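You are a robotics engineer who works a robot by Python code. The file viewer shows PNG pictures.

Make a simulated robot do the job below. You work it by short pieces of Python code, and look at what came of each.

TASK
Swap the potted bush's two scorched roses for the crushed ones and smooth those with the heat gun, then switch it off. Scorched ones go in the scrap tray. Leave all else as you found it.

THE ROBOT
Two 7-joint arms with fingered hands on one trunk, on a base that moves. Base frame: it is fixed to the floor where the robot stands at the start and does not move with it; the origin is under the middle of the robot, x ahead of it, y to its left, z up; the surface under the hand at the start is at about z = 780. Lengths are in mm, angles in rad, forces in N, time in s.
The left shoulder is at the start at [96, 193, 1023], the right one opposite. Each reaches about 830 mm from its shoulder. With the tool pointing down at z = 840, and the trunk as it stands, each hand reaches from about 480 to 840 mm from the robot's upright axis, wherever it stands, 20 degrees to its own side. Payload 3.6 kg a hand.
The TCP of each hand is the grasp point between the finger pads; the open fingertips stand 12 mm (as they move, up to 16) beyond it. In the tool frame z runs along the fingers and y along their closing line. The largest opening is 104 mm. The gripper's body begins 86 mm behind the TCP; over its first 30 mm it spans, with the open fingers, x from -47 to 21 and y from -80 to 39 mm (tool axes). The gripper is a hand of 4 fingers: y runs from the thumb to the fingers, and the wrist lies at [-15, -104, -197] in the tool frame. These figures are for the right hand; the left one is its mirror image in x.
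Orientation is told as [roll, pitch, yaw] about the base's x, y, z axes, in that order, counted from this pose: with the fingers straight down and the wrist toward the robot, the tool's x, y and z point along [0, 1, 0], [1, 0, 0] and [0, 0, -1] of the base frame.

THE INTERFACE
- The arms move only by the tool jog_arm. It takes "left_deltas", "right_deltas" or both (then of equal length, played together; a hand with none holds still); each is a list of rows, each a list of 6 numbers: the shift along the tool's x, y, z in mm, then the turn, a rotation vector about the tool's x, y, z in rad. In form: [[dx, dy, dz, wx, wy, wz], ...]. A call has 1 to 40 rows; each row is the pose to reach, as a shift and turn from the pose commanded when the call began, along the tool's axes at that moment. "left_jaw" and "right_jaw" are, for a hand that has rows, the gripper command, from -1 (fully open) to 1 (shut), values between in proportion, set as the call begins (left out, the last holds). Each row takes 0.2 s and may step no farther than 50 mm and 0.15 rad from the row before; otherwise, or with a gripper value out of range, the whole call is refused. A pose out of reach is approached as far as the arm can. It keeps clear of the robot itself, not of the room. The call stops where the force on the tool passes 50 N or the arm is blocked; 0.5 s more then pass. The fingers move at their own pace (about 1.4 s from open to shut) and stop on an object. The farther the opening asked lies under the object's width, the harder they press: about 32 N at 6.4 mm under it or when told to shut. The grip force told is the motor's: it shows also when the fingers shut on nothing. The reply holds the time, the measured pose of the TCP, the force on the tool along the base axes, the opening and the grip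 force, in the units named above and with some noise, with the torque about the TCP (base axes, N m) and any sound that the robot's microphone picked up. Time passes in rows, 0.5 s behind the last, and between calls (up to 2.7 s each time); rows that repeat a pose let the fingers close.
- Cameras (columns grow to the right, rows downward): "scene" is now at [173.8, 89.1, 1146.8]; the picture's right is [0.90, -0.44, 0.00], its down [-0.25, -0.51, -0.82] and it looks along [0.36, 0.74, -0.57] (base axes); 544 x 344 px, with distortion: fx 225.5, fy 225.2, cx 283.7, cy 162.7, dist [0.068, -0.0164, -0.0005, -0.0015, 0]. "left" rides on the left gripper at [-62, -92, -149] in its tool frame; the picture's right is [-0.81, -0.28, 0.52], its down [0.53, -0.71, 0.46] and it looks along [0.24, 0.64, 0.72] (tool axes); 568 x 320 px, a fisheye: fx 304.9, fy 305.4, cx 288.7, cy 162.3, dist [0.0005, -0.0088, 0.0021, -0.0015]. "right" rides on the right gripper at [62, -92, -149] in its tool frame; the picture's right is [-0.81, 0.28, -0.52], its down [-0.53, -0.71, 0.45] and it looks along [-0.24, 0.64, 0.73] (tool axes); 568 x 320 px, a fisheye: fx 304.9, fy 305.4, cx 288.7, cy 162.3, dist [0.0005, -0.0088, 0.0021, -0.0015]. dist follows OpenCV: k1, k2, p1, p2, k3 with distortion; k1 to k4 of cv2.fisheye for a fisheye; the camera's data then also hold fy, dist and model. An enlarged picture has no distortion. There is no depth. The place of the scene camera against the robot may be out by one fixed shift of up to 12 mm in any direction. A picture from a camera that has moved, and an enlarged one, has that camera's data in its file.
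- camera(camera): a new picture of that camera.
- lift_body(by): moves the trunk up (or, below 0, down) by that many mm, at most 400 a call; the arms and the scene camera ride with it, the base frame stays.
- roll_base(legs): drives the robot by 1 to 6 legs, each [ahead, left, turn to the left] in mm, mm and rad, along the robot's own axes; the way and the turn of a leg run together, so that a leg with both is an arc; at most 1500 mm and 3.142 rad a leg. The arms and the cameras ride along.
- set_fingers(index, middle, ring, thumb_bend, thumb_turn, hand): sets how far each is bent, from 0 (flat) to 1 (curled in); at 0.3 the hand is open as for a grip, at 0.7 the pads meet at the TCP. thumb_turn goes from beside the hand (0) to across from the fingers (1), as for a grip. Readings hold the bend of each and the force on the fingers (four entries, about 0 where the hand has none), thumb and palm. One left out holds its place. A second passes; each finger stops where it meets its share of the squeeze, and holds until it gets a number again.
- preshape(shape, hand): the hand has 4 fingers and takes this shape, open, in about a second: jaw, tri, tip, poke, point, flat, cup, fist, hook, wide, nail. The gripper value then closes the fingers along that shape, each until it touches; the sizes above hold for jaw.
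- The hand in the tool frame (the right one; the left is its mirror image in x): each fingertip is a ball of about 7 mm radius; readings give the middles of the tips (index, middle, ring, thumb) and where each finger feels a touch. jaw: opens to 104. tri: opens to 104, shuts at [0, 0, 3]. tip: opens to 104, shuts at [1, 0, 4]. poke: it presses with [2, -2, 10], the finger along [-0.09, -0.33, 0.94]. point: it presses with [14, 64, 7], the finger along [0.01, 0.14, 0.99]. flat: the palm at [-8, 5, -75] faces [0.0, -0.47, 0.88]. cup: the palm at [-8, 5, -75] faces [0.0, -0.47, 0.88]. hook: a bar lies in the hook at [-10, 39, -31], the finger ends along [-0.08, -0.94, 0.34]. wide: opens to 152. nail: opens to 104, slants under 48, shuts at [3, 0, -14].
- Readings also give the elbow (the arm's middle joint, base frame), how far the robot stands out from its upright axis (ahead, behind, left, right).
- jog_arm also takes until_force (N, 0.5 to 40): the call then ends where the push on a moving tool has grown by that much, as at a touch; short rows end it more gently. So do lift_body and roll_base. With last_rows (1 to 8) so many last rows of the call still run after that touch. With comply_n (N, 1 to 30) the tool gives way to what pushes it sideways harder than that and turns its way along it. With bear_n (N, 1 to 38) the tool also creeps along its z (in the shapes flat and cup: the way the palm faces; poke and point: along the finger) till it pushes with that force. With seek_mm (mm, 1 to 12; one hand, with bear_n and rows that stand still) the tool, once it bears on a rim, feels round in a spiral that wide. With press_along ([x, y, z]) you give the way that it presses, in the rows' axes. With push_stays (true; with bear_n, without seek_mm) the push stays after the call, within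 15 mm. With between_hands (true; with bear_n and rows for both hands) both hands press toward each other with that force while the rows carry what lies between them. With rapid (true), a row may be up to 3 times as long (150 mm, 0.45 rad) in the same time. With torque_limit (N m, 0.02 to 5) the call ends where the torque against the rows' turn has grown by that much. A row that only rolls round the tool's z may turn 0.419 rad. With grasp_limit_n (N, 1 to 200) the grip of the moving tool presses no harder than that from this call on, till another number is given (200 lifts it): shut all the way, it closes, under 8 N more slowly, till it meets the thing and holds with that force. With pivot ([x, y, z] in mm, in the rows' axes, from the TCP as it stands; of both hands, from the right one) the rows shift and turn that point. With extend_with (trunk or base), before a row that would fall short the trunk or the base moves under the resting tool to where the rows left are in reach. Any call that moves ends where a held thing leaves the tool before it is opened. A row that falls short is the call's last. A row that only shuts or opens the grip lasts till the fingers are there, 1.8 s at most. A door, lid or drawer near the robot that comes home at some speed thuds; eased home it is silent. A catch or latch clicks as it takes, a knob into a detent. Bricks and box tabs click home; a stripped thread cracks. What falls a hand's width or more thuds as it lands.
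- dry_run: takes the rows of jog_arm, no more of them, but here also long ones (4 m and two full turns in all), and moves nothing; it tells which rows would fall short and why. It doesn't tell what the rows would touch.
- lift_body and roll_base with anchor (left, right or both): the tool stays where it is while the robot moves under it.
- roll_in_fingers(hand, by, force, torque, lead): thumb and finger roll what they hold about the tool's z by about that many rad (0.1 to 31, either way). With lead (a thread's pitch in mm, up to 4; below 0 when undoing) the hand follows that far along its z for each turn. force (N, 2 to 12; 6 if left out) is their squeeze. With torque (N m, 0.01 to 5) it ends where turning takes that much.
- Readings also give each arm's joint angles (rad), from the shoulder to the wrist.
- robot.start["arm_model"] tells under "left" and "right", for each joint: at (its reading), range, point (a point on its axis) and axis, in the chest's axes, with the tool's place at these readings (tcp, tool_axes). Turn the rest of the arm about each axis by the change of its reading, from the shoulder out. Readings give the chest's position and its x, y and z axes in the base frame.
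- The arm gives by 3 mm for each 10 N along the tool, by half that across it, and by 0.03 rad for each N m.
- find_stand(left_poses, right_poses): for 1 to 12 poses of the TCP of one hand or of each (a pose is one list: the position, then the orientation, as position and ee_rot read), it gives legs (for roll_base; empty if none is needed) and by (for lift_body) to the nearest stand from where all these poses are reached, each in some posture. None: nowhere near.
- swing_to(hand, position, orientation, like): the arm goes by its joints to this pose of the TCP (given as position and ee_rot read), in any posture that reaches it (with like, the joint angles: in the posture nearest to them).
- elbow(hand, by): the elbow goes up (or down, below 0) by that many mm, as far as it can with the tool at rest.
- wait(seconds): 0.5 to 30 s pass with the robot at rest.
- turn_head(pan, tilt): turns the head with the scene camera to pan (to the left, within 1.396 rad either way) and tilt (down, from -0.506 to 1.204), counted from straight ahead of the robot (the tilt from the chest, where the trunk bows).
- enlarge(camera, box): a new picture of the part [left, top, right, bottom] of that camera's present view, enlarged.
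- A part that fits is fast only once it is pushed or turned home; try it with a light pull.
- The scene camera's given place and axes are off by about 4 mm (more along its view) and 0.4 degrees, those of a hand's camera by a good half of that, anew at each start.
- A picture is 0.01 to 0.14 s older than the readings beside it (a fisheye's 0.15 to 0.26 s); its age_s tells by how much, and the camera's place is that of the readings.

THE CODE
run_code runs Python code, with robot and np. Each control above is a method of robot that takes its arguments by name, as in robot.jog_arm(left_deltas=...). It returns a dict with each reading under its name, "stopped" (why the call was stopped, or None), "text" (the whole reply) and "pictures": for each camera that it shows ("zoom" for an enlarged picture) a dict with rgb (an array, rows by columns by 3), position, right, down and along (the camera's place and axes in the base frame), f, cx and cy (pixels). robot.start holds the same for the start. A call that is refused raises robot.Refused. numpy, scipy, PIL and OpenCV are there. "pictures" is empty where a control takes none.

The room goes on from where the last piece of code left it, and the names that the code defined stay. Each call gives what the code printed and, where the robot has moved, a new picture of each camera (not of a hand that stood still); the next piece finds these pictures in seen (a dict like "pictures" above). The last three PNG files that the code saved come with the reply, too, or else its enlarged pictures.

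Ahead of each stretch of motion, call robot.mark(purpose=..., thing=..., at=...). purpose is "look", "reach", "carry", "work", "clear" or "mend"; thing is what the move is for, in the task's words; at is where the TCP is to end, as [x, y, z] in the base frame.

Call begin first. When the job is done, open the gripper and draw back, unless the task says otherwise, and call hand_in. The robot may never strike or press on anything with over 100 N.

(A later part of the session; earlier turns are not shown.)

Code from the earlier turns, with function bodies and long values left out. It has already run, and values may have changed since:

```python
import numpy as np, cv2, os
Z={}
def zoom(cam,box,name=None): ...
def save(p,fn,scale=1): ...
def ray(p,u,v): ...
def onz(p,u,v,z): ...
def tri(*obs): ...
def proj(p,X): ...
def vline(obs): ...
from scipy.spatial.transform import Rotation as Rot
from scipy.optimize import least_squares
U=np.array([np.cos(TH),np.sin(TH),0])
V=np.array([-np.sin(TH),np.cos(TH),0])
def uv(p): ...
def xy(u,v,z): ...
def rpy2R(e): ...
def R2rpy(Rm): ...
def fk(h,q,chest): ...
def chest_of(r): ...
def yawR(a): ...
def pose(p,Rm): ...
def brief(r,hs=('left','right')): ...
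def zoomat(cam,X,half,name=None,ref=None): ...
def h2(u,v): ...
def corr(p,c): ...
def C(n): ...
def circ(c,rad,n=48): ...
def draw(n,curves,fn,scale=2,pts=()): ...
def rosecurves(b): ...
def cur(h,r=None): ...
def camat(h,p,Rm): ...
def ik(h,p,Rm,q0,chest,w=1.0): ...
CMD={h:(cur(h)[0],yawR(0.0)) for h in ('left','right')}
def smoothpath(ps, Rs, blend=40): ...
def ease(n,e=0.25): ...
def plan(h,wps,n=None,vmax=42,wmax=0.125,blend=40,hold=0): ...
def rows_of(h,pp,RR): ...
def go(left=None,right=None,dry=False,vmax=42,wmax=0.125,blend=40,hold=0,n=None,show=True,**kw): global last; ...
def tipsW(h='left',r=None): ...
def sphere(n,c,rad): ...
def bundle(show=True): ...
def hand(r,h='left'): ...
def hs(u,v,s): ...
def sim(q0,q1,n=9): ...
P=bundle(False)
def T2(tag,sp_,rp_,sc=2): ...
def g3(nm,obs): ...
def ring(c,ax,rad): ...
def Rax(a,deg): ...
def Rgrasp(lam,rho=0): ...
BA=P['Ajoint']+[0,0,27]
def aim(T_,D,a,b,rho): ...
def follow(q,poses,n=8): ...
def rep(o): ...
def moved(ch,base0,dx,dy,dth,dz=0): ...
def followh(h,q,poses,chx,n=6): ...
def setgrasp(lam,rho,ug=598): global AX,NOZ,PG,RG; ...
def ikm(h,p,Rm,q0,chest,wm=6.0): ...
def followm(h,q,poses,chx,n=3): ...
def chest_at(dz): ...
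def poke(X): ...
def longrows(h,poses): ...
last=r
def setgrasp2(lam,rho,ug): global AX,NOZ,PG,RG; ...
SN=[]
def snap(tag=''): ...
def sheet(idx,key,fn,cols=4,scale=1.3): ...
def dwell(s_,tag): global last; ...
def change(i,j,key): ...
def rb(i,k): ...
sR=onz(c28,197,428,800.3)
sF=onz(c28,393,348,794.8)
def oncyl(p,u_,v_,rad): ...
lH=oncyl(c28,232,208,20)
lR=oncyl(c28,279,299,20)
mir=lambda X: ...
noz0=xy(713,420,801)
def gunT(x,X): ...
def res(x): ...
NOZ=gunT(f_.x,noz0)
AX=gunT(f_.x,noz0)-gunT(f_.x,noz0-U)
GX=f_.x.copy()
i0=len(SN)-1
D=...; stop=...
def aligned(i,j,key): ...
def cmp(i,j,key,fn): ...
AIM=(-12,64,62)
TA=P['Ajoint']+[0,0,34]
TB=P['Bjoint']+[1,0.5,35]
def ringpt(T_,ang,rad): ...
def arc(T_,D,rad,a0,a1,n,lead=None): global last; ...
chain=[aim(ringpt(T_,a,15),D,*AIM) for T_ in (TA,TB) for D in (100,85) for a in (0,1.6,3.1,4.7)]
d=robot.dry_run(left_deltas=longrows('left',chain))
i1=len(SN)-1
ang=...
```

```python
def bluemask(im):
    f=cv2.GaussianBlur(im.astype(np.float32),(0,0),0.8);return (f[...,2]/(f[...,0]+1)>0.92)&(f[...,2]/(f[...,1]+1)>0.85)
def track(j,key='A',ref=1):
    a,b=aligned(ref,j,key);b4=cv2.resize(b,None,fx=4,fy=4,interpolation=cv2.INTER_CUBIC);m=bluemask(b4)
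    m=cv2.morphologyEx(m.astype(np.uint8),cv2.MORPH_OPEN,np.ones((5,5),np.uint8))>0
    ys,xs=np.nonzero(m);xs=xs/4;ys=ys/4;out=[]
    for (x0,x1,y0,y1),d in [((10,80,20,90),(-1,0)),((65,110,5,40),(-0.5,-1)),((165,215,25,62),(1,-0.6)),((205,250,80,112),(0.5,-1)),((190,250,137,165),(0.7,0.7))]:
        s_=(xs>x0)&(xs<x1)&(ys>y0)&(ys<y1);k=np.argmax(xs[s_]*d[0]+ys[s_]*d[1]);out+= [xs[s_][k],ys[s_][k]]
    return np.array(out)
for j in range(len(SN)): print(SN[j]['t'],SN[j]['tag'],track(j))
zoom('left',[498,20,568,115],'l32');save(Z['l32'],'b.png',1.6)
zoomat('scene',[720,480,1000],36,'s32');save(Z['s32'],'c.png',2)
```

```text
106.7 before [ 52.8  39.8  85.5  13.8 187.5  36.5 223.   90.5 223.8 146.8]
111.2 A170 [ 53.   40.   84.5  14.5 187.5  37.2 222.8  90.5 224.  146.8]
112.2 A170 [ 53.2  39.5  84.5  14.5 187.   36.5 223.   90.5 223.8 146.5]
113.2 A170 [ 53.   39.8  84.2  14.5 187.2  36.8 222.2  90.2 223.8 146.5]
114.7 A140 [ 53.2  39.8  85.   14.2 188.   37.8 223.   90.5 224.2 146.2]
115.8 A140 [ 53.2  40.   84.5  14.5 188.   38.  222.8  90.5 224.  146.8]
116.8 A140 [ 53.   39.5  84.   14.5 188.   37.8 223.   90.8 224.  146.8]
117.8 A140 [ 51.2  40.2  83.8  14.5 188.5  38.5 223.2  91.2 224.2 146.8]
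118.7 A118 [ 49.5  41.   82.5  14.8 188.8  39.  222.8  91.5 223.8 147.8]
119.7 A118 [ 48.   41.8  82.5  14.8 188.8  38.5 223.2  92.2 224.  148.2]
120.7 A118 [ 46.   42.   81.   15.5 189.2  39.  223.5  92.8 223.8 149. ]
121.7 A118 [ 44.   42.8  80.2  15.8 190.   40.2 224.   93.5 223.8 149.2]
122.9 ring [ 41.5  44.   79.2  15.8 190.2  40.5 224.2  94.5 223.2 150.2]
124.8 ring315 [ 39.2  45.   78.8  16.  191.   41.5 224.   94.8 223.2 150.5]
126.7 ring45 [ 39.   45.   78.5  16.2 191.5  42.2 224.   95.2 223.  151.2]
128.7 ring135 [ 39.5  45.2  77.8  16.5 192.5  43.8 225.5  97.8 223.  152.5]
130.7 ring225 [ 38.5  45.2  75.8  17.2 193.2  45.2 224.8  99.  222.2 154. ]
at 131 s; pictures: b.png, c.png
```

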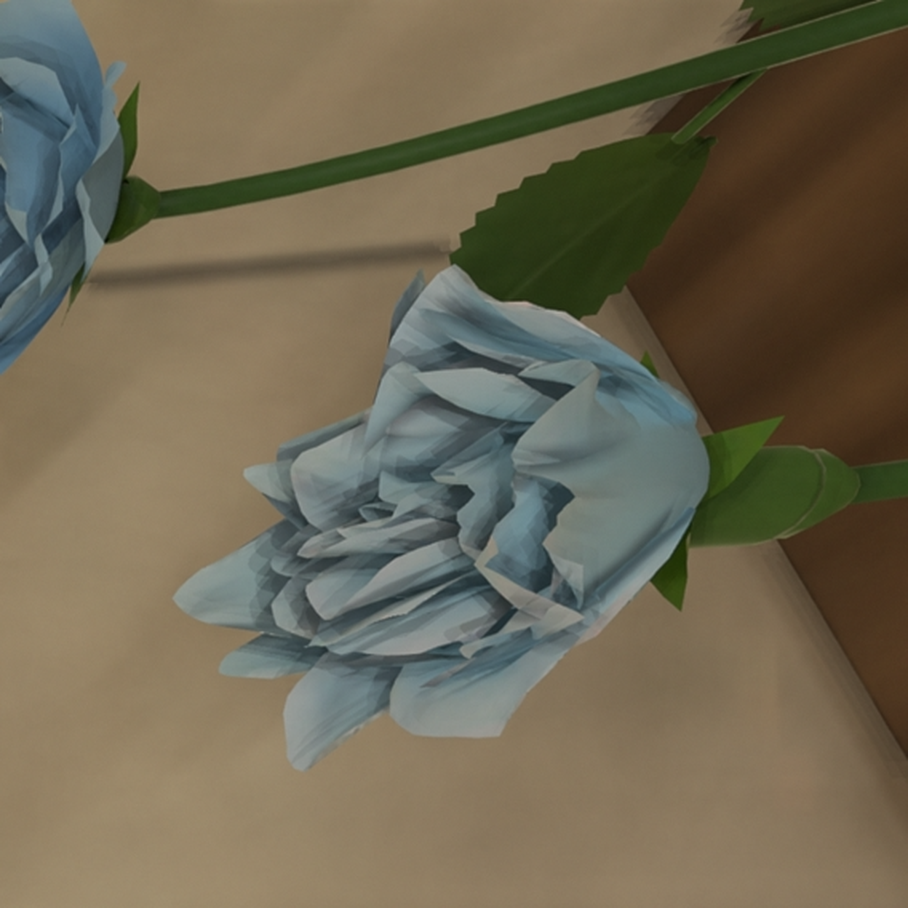

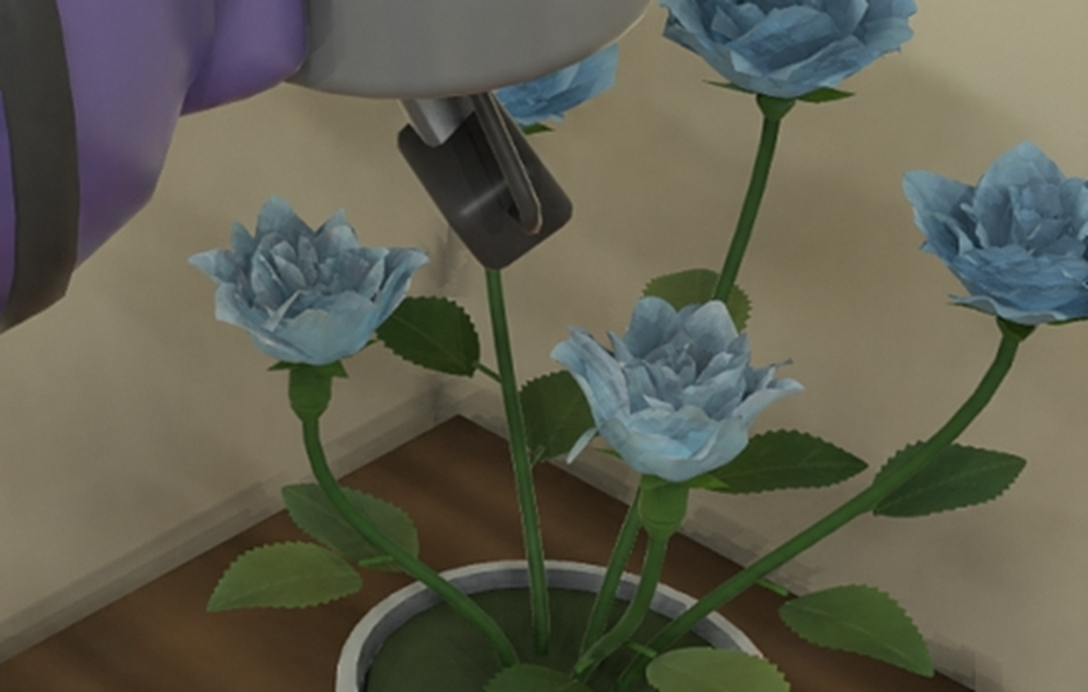

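```python
def brown(j,key):
    im=SN[j][key].astype(np.float32);m=np.zeros(im.shape[:2],np.uint8);cv2.ellipse(m,(135,100),(66,44),25,0,360,1,-1)
    px=im[m>0];ratio=px[:,0]/(px[:,2]+1);return round(float(np.percentile(ratio,97)),3),round(float(np.median(ratio)),3)
def track(j,key='A',ref=1):
    a,b=aligned(ref,j,key);b4=cv2.resize(b,None,fx=4,fy=4,interpolation=cv2.INTER_CUBIC);m=bluemask(b4)
    m=cv2.morphologyEx(m.astype(np.uint8),cv2.MORPH_OPEN,np.ones((5,5),np.uint8))>0
    ys,xs=np.nonzero(m);xs=xs/4;ys=ys/4;out=[]
    for (x0,x1,y0,y1),d in [((0,80,20,90),(-1,0)),((50,110,5,36),(-0.5,-1)),((165,215,25,66),(1,-0.6)),((212,250,85,116),(0.5,-1)),((190,250,140,175),(0.7,0.7))]:
        s_=(xs>x0)&(xs<x1)&(ys>y0)&(ys<y1)
        if not s_.any(): out+=[0,0];continue
        k=np.argmax(xs[s_]*d[0]+ys[s_]*d[1]);out+= [xs[s_][k],ys[s_][k]]
    return np.array(out)
print([brown(j,'A') for j in (1,8,len(SN)-1)])
i2=len(SN)-1;b0=brown(i2,'A')
r=go(left=[aim(TA,95,*AIM)],vmax=10,show=False);snap('A95')
for k in range(5):
    dwell(1.2,'A95');print('    ',track(len(SN)-1),brown(-1,'A'))
    if brown(-1,'A')[0]>b0[0]+0.03: print('browner');break
sheet(range(i2+1,len(SN)),'A','a.png',cols=3,scale=1.7);cmp(i2,len(SN)-1,'A','b.png')
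zoom('left',[498,20,568,115],'l33');save(Z['l33'],'c.png',1.6)
```

```text
[(0.932, 0.829), (0.934, 0.831), (0.933, 0.83)]
t 131.6 A95 A [58.9 75.9 95.1  0. ] B [ 69.   86.2 108.1   0. ]
t 132.8 A95 A [58.8 75.7 94.9  0.1] B [ 69.   86.2 108.1   0. ]
     [ 39.   45.2  75.2  17.5 193.8  46.2 225.2  99.8 208.5 174.8] (0.933, 0.828)
t 134.0 A95 A [58.9 75.8 94.9  0.1] B [ 69.1  86.3 108.1   0. ]
     [ 39.   45.2  75.8  17.2 194.5  47.5 224.5 100.  208.2 174.8] (0.935, 0.83)
t 135.2 A95 A [58.8 75.8 94.9  0. ] B [ 69.1  86.3 108.2   0. ]
     [ 39.2  45.   76.   17.2 194.   46.8 225.  100.2 208.2 174.8] (0.934, 0.829)
t 136.4 A95 A [58.9 75.9 95.   0. ] B [ 69.2  86.4 108.2   0. ]
     [ 38.5  45.   75.   17.5 194.2  47.2 225.5 100.5 208.2 174.8] (0.929, 0.832)
t 137.6 A95 A [58.9 75.9 95.   0.1] B [ 69.1  86.3 108.2   0. ]
     [ 38.5  45.   75.5  17.5 194.   46.8 224.   99.8 208.5 174.8] (0.934, 0.83)
at 138 s; pictures: scene, left, a.png, b.png, c.png
```

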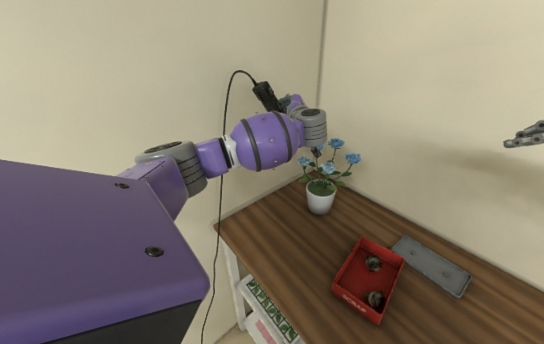

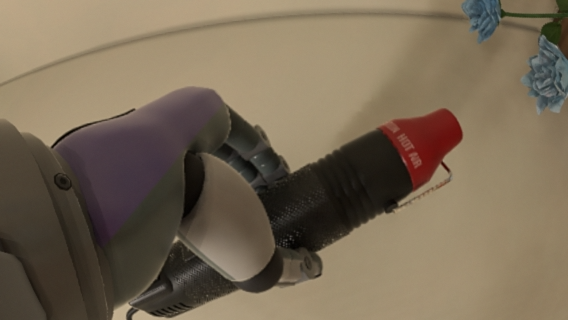

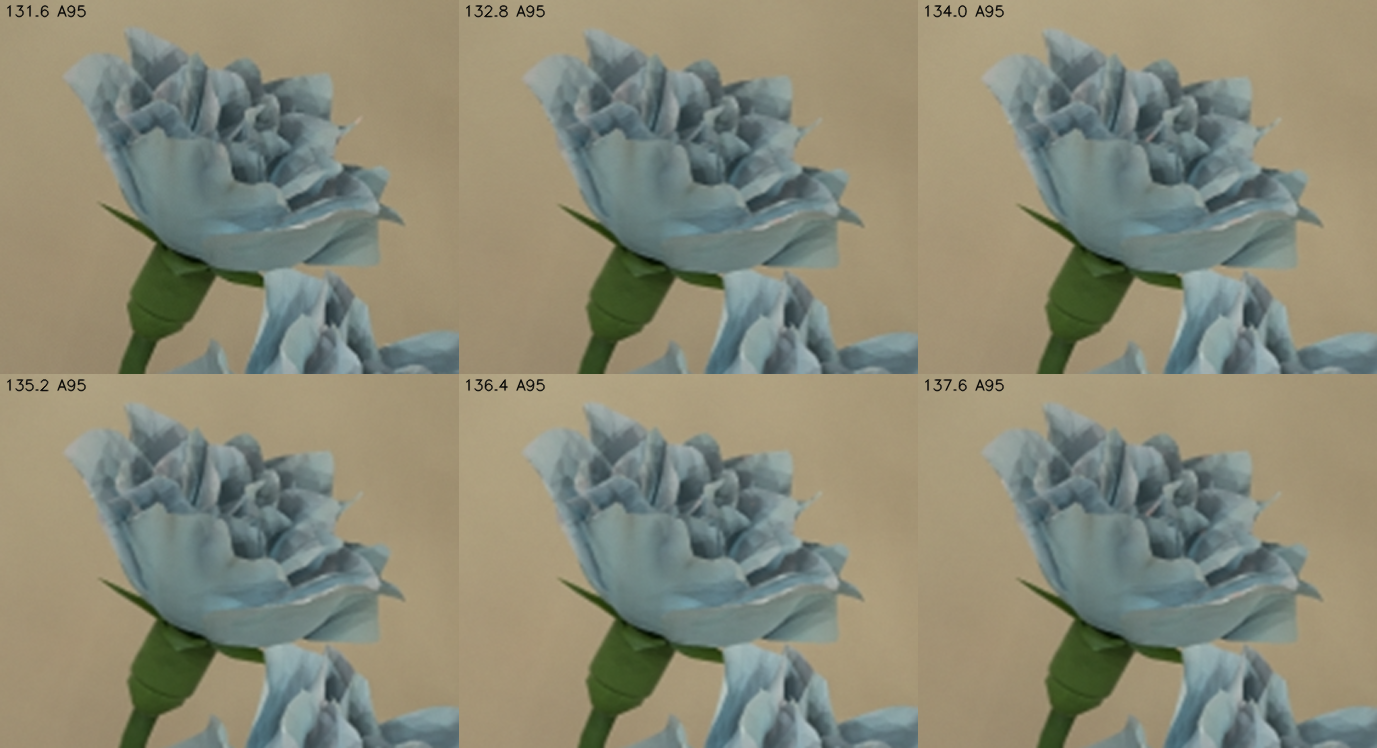

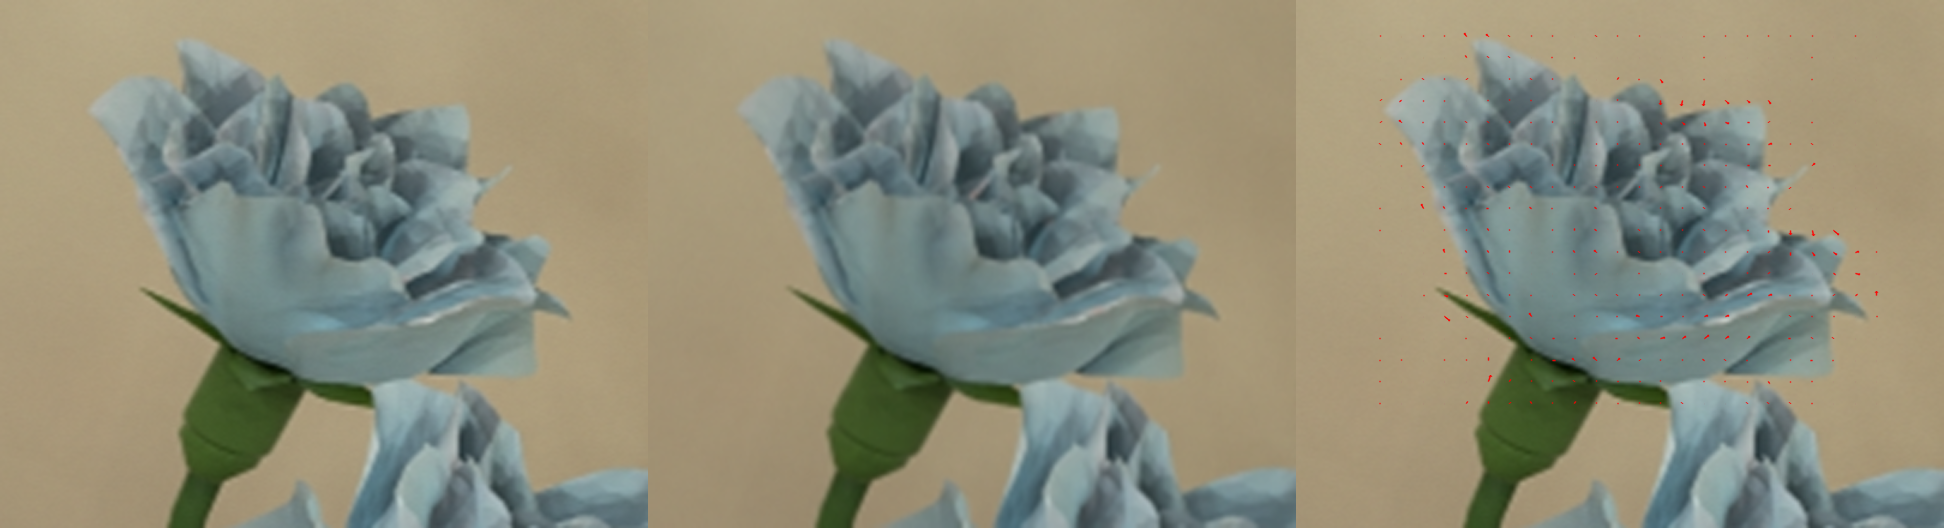

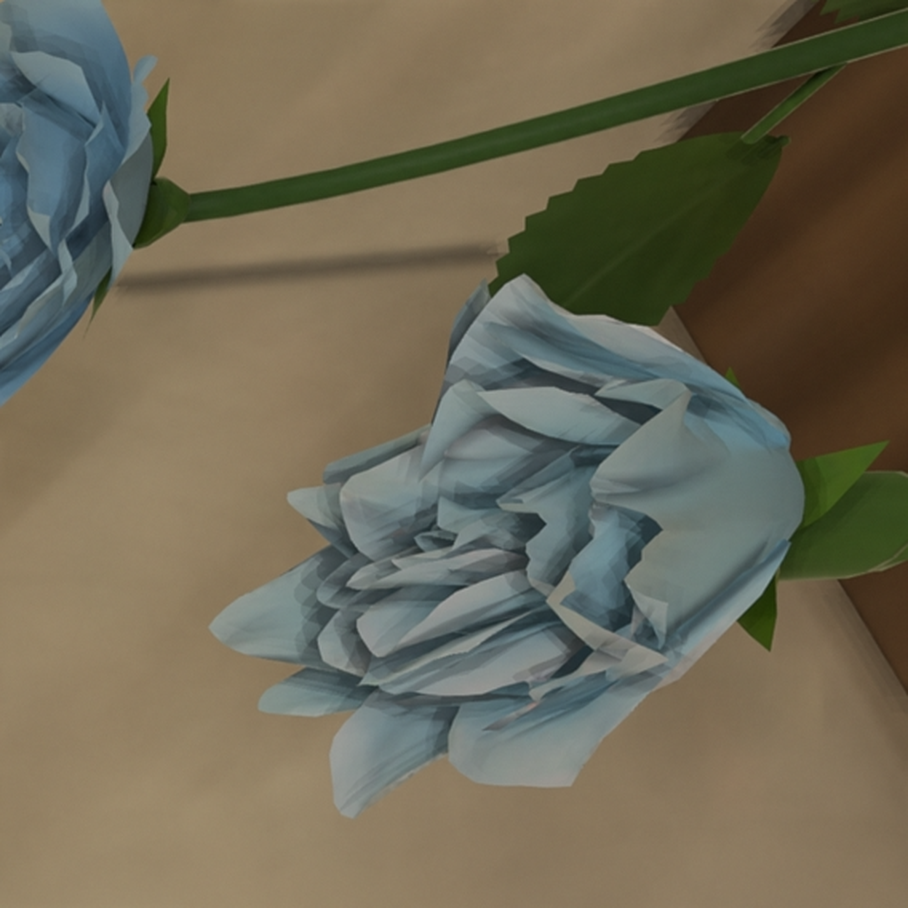

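```python
zoom('left',[330,90,490,250],'l34');zoom('right',[90,20,200,160],'r34');zoomat('scene',BA,20,'s34');zoom('right',[125,108,177,160],'r34b')
save(np.hstack([Z['l30']['rgb'],Z['l34']['rgb']]),'a.png')
p_,R_=cur('left');nz=p_+R_@NOZ;ax=R_@AX
draw('r34',[np.array([nz-ax*230,nz+ax*130]),ring(nz,ax,10)],'b.png',2,pts=[TA]);save(Z['s34'],'c.png',2)
```

```text
at 138 s; pictures: a.png, b.png, c.png
```

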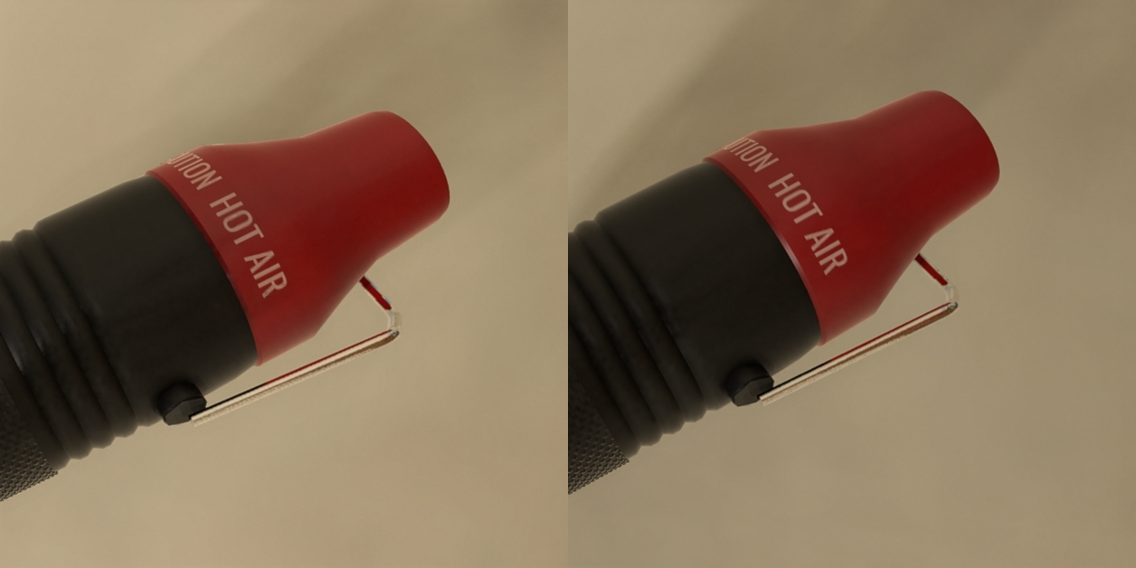

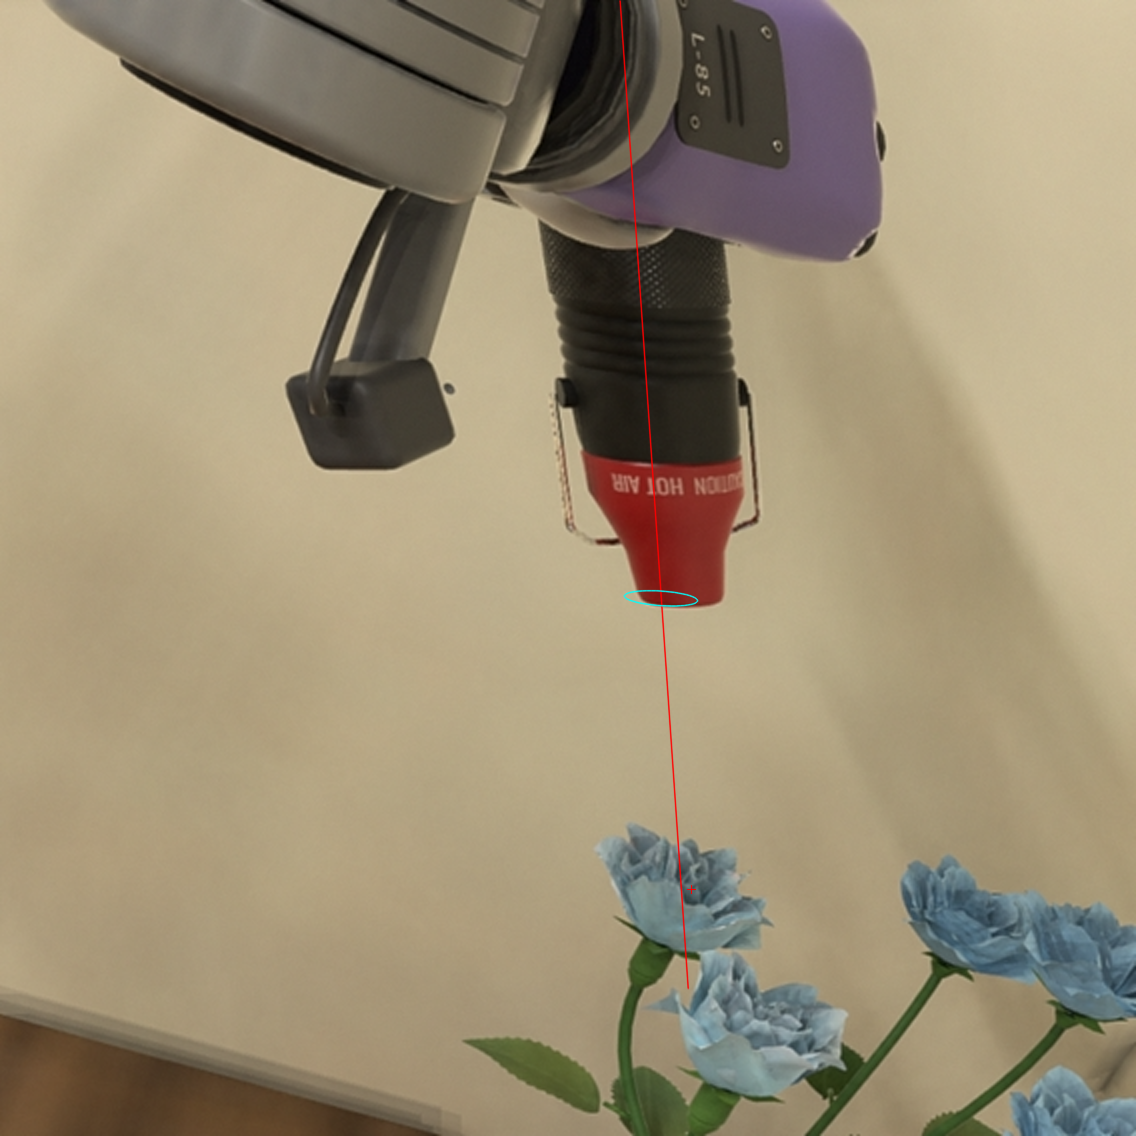

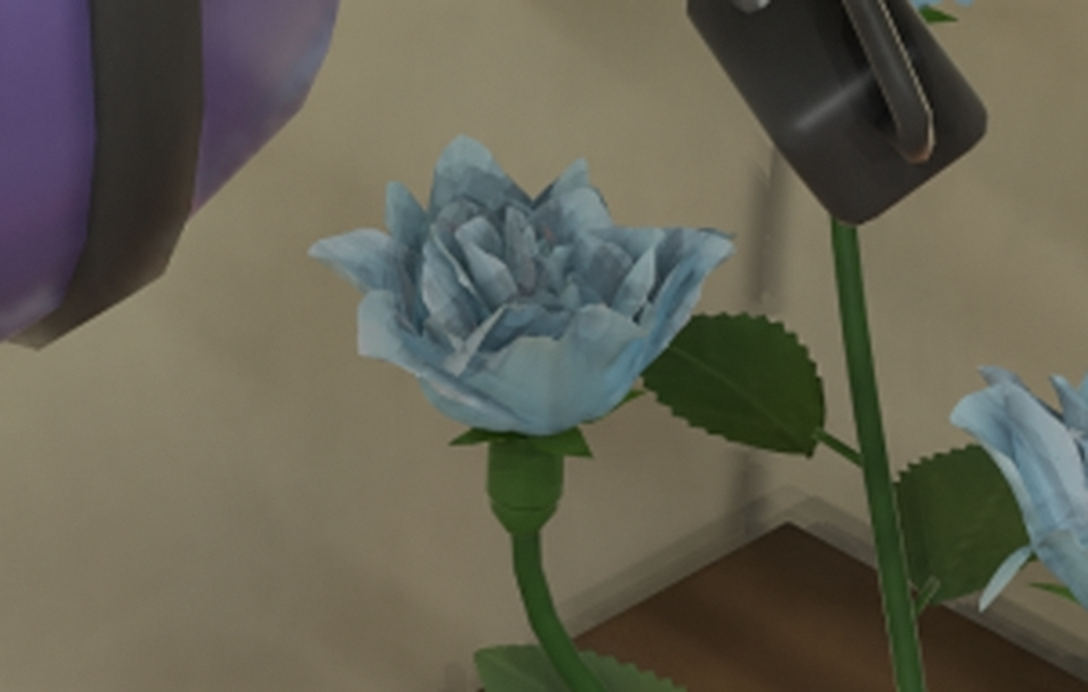

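```python
def refit(nl,lp,nr,rp):
    global NOZ,AX,GX
    p_,R_=cur('left');cl,cr=C(nl),C(nr)
    obs=[(X,cl,px,.3) for X,px in zip((sR,sF,lH,lR),lp)]+[(X,cr,px,1.5) for X,px in zip((noz0,sR,sF,mir(sF)),rp)]
    def res(x):
        o=[x/np.r_[1.5,1.5,1.5,60,100,60]]
        for X,cam,px,s_ in obs:
            Xw=p_+R_@gunT(x,X);o.append((proj(cam,Xw)-px)/cam['f']*np.linalg.norm(Xw-cam['position'])/s_)
        return np.concatenate(o)
    f_=least_squares(res,GX);GX=f_.x
    NOZ=gunT(GX,noz0);AX=gunT(GX,noz0)-gunT(GX,noz0-U)
    nz=p_+R_@NOZ;ax=R_@AX;hit=nz+ax*(TA[2]-nz[2])/ax[2]
    print(GX,f_.fun,NOZ,np.round(AX,3).tolist(),'jet hits uv',uv(hit)-uv(TA))
refit('l34',[(194,403),(387,308),(218,182),(267,267)],'r34',[h2(681,603),h2(556,395),h2(568,527),h2(758,521)])
print('cmd-meas',CMD['left'][0]-cur('left')[0],np.round(Rot.from_matrix(CMD['left'][1].T@cur('left')[1]).as_rotvec(),3).tolist())
```

```text
[  1.    1.4   0.4 -11.5 -54.6 -40.3] [ 0.7  1.   0.3 -0.2 -0.5 -0.7  0.6 -0.4  0.5  1.2 -1.3 -1.3  1.2  0.7
  1.  -1.9  0.  -1.9  1.5 -0.2  0.8  0.3] [-113.9    7.5   16.7] [-0.986, 0.04, 0.16] jet hits uv [8.8 3.3 0. ]
cmd-meas [3.  1.4 1.3] [0.002, -0.001, -0.002]
at 138 s; pictures: none, as the robot has not moved
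```

```python
OFF=CMD['left'][0]-cur('left')[0]
def aimo(T_,D):
    p1,R1=aim(T_,D,*AIM);return p1+OFF,R1
SS=[]
def ssnap(X):
    p=robot.enlarge(camera='scene',box=[290,150,340,181])['pictures']['zoom'];SS.append((last['time_s'],p));return p
i3=len(SN)-1;ssnap(BA);halt=False
for ang,nd in ((170,3),(235,3),(295,2)):
    r=go(left=[aimo(ringpt(TA,np.radians(ang),18),95)],vmax=10,show=False);snap(f'A{ang}')
    for k in range(nd):
        dwell(1.1,f'A{ang}');print('    ',track(len(SN)-1)[:8],brown(-1,'A'))
        if brown(-1,'A')[0]>b0[0]+0.025: halt=True;print('browner');break
    ssnap(BA)
    if halt: break
cmp(i3,len(SN)-1,'A','b.png')
save(np.vstack([np.hstack([s_[1]['rgb'] for s_ in SS[:2]]),np.hstack([s_[1]['rgb'] for s_ in SS[-2:]])]),'a.png',1.3)
zoom('left',[498,20,568,115],'l35');save(Z['l35'],'c.png',1.6)
```

```text
t 138.5 A170 A [59.1 76.1 95.4  0. ] B [ 68.3  85.3 106.9   0. ]
t 139.7 A170 A [59.4 76.5 95.7  0. ] B [ 68.5  85.5 106.9   0. ]
     [ 38.5  45.2  75.2  17.5 194.   46.8 225.2 100.2] (0.93, 0.829)
t 140.8 A170 A [59.2 76.4 95.7  0. ] B [ 68.5  85.5 106.9   0. ]
     [ 38.5  45.   75.2  17.5 194.   46.8 225.5 100.8] (0.929, 0.827)
t 141.9 A170 A [59.3 76.4 95.7  0. ] B [ 68.5  85.5 106.9   0. ]
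     [ 38.5  45.2  75.2  17.5 194.2  46.8 226.2 101. ] (0.931, 0.828)
t 142.6 A235 A [58.7 75.7 94.7  0. ] B [ 67.1  83.8 104.7   0. ]
t 143.7 A235 A [58.8 75.5 94.3  0. ] B [ 66.9  83.4 104.    0. ]
     [ 38.5  45.2  75.   17.5 194.   46.8 225.8 100.5] (0.935, 0.832)
t 144.8 A235 A [58.2 75.1 94.   0. ] B [ 66.5  83.1 103.8   0. ]
     [ 38.5  45.   75.2  17.5 193.8  46.5 225.8 100.5] (0.939, 0.829)
t 146.0 A235 A [58.4 75.2 93.9  0. ] B [ 66.7  83.2 103.7   0. ]
     [ 38.5  45.5  75.2  17.5 194.2  47.  224.8 100. ] (0.938, 0.83)
t 146.9 A295 A [59.1 76.2 95.4  0. ] B [ 67.1  83.8 104.7   0. ]
t 148.0 A295 A [59.1 76.2 95.3  0. ] B [ 67.4  84.1 105.    0. ]
     [ 38.8  45.   74.5  17.8 194.   46.8 224.2 100. ] (0.931, 0.828)
t 149.1 A295 A [59.  76.  95.3  0. ] B [ 67.2  84.  105.    0. ]
     [ 38.8  45.   74.8  17.5 194.   46.5 224.2  99.8] (0.929, 0.829)
at 149 s; pictures: scene, left, b.png, a.png, c.png
```

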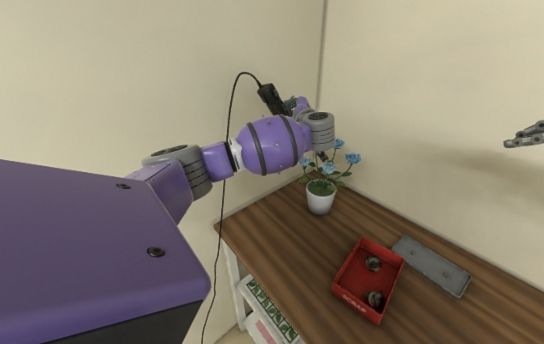

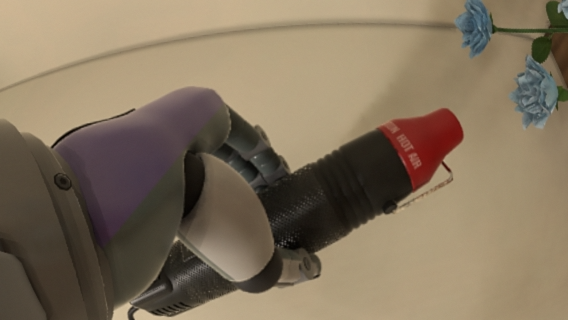

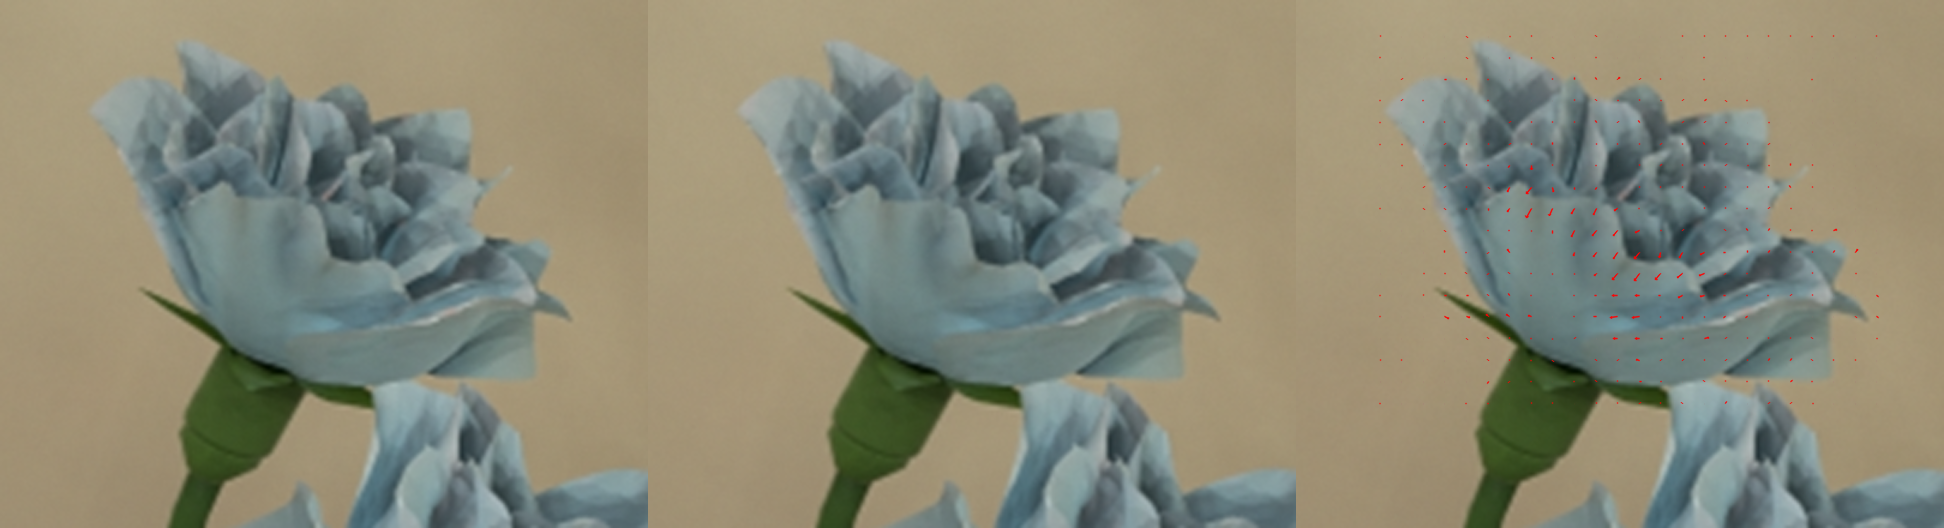

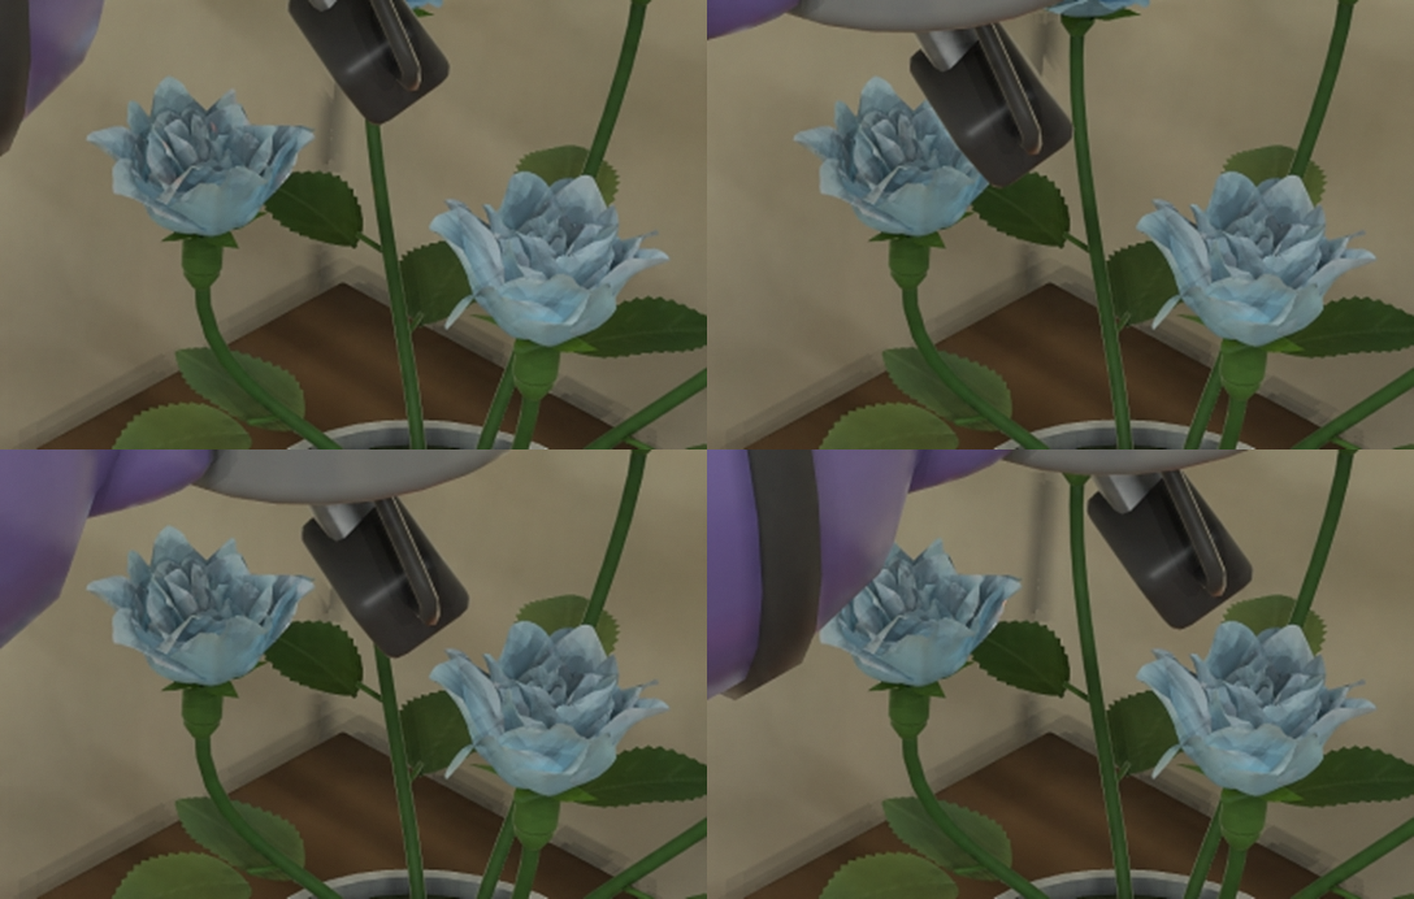

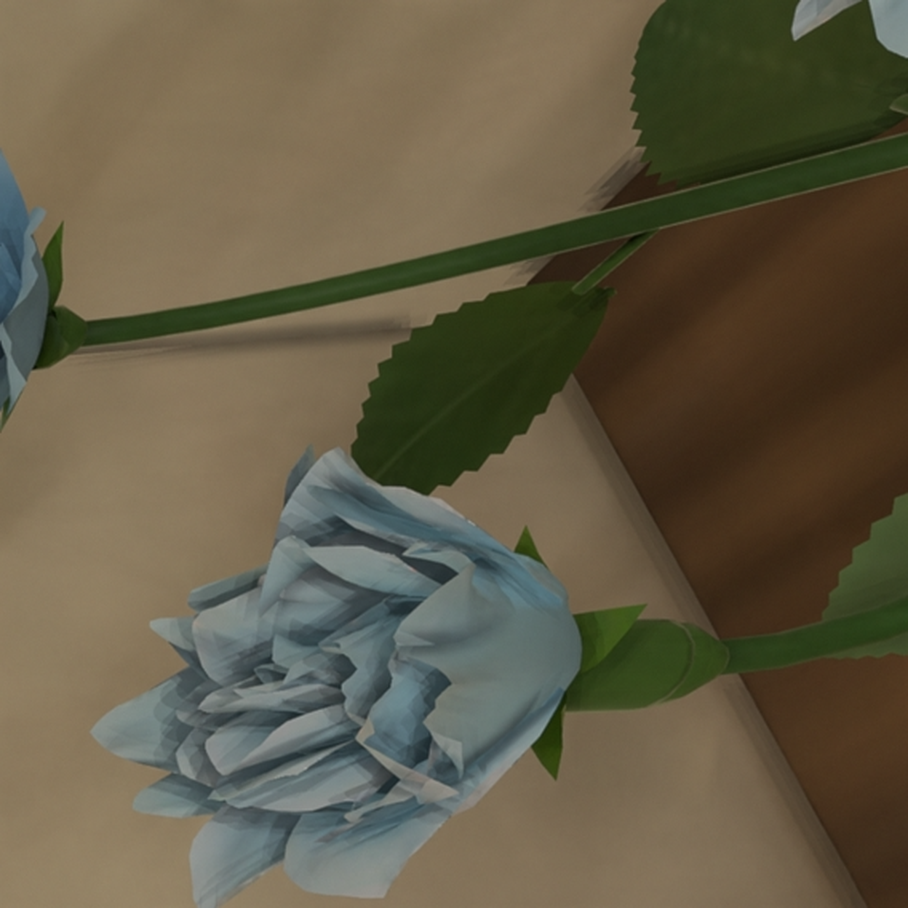

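```python
def flow(i,j,key):
    a,b=aligned(i,j,key);g=lambda x: cv2.cvtColor(x,cv2.COLOR_RGB2GRAY).astype(np.float32)
    return cv2.calcOpticalFlowFarneback(g(a),g(b)*g(a).mean()/g(b).mean(),None,0.5,3,13,5,5,1.1,0)
for j in range(1,len(SN)):
    f_=flow(1,j,'A');print(SN[j]['t'],SN[j]['tag'],'near',f_[78:92,100:135].mean((0,1)),f_[104:118,135:165].mean((0,1)),'inner',f_[55:75,140:165].mean((0,1)),'wing',f_[122:135,180:220].mean((0,1)))
```

```text
111.2 A170 near [-0. -0.] [-0.  0.] inner [-0. -0.] wing [-0.  0.]
112.2 A170 near [-0.  -0.1] [-0.  -0.1] inner [ 0.  -0.1] wing [-0.  -0.1]
113.2 A170 near [-0.  -0.1] [-0.  -0.1] inner [ 0.  -0.1] wing [-0.  -0.1]
114.7 A140 near [0.1 0.1] [-0.  -0.1] inner [ 0.1 -0.1] wing [ 0.  -0.1]
115.8 A140 near [0.1 0. ] [ 0. -0.] inner [ 0.  -0.1] wing [0. 0.]
116.8 A140 near [0.1 0. ] [-0. -0.] inner [ 0.1 -0.1] wing [ 0.1 -0.1]
117.8 A140 near [0.1 0.1] [-0.  0.] inner [ 0.1 -0.1] wing [ 0.1 -0.1]
118.7 A118 near [0.  0.1] [-0.  0.] inner [ 0. -0.] wing [-0.7  0.3]
119.7 A118 near [0.1 0.1] [-0.1  0.1] inner [0.1 0. ] wing [0. 0.]
120.7 A118 near [0.1 0.1] [-0.   0.1] inner [ 0.1 -0. ] wing [ 0. -0.]
121.7 A118 near [0.1 0.2] [-0.   0.1] inner [ 0.1 -0. ] wing [ 0.1 -0.1]
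122.9 ring near [0.1 0.2] [0.  0.2] inner [ 0.1 -0.1] wing [-0.5  0.2]
124.8 ring315 near [0.1 0.2] [-0.   0.2] inner [ 0.2 -0. ] wing [-0.  0.]
126.7 ring45 near [0.1 0.2] [-0.   0.2] inner [ 0.1 -0.1] wing [ 0.1 -0.1]
128.7 ring135 near [0.2 0.3] [0.  0.3] inner [ 0.3 -0. ] wing [-0.4  0.3]
130.7 ring225 near [0.1 0.3] [-0.1  0.3] inner [ 0.1 -0. ] wing [-0.2  0.1]
131.6 A95 near [0.  0.4] [-0.1  0.3] inner [0.1 0. ] wing [-0.4  0.2]
132.8 A95 near [0.  0.3] [-0.2  0.3] inner [ 0.1 -0. ] wing [ 0.1 -0. ]
134.0 A95 near [0.1 0.3] [-0.1  0.3] inner [ 0.2 -0. ] wing [ 0. -0.]
135.2 A95 near [-0.   0.3] [-0.1  0.3] inner [ 0.1 -0.1] wing [ 0. -0.]
136.4 A95 near [0.  0.3] [-0.1  0.4] inner [0.1 0.1] wing [-0.  0.]
137.6 A95 near [-0.   0.3] [-0.1  0.3] inner [ 0.1 -0.1] wing [-0.  0.]
138.5 A170 near [0.1 0.4] [-0.1  0.4] inner [0.1 0.1] wing [-0.6  0.3]
139.7 A170 near [0.1 0.3] [-0.1  0.3] inner [ 0.2 -0.1] wing [ 0.1 -0. ]
140.8 A170 near [0.  0.3] [-0.2  0.4] inner [ 0.1 -0. ] wing [-0.1  0.1]
141.9 A170 near [0.  0.2] [-0.1  0.2] inner [ 0.2 -0.1] wing [ 0.  -0.1]
142.6 A235 near [0.1 0.5] [-0.1  0.4] inner [0.1 0. ] wing [-0.7  0.2]
143.7 A235 near [0.1 0.3] [-0.1  0.3] inner [ 0.1 -0.1] wing [-0.  0.]
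144.8 A235 near [0.1 0.3] [-0.1  0.3] inner [ 0.2 -0. ] wing [-0.1  0.1]
146.0 A235 near [0.1 0.3] [-0.1  0.3] inner [ 0.2 -0. ] wing [-0.  0.]
146.9 A295 near [-0.   0.2] [-0.2  0.3] inner [ 0.1 -0.1] wing [-0.9  0.2]
148.0 A295 near [-0.   0.4] [-0.1  0.4] inner [0.2 0. ] wing [-0.   0.1]
149.1 A295 near [-0.4  1.3] [-1.   1.5] inner [ 0.2 -0.2] wing [ 0.  -0.1]
at 149 s; pictures: none, as the robot has not moved
```

```python
def motion(i,j,key):
    f_=flow(i,j,key);m=np.linalg.norm(f_,axis=2);a,_=aligned(i,j,key)
    g=cv2.cvtColor(a,cv2.COLOR_RGB2GRAY).astype(np.float32);tex=cv2.GaussianBlur(np.hypot(cv2.Sobel(g,cv2.CV_32F,1,0),cv2.Sobel(g,cv2.CV_32F,0,1)),(0,0),3)
    msk=cv2.dilate(bluemask(a).astype(np.uint8),np.ones((5,5),np.uint8))>0
    if key=='A': msk[156:]=False
    m=cv2.GaussianBlur(m*(msk&(tex>14)),(0,0),4);k=np.unravel_index(np.argmax(m),m.shape)
    return round(float(m.max()),2),(int(k[1]),int(k[0]))
def treat(T_,key,ang,rad,D,tmin=3.3,tmax=12,b0=b0,move=True):
    if move: go(left=[aimo(ringpt(T_,np.radians(ang),rad),D)],vmax=14,wmax=0.07,show=False)
    snap(f'{key}{ang}');t0=last['time_s'];still=0
    while True:
        dwell(1.1,f'{key}{ang}');mo=motion(len(SN)-2,len(SN)-1,key);br=brown(-1,key);print('      motion',mo,'brown',br)
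        if br[0]>b0[0]+0.03 or br[1]>b0[1]+0.03: print('BROWNER');return False
        still=still+1 if mo[0]<0.45 else 0
        el=last['time_s']-t0
        if (still>=1 and el>=tmin-0.05) or el>=tmax: return True
i4=len(SN)-1
ok=treat(TA,'A',288,22,94,tmin=3.3,tmax=7.7)
cmp(i4,len(SN)-1,'A','b.png');sheet(range(i4,len(SN)),'A','a.png')
zoom('left',[490,30,568,145],'l36');save(Z['l36'],'c.png',1.6)
```

```text
t 149.6 A288 A [58.7 75.6 94.7  0. ] B [ 66.8  83.4 104.2   0. ]
t 150.7 A288 A [58.5 75.2 94.2  0.1] B [ 66.7  83.3 103.9   0. ]
      motion (2.02, (139, 109)) brown (0.936, 0.831)
t 151.9 A288 A [57.9 74.6 93.5  0.1] B [ 66.5  83.2 103.9   0. ]
      motion (2.41, (133, 111)) brown (0.93, 0.83)
t 153.0 A288 A [58.1 74.6 93.4  0.1] B [ 66.6  83.2 103.8   0. ]
      motion (1.96, (133, 113)) brown (0.934, 0.832)
t 154.1 A288 A [57.7 74.1 93.   0. ] B [ 66.5  83.2 103.9   0. ]
      motion (1.93, (134, 117)) brown (0.934, 0.832)
t 155.2 A288 A [57.  73.4 92.4  0. ] B [ 66.3  83.  103.9   0. ]
      motion (1.96, (114, 100)) brown (0.933, 0.827)
t 156.3 A288 A [57.3 73.6 92.5  0. ] B [ 66.4  83.1 103.8   0. ]
      motion (1.24, (120, 113)) brown (0.933, 0.83)
t 157.4 A288 A [57.2 73.6 92.5  0. ] B [ 66.4  83.1 103.9   0. ]
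      motion (0.25, (199, 141)) brown (0.933, 0.83)
at 157 s; pictures: scene, left, b.png, a.png, c.png
```

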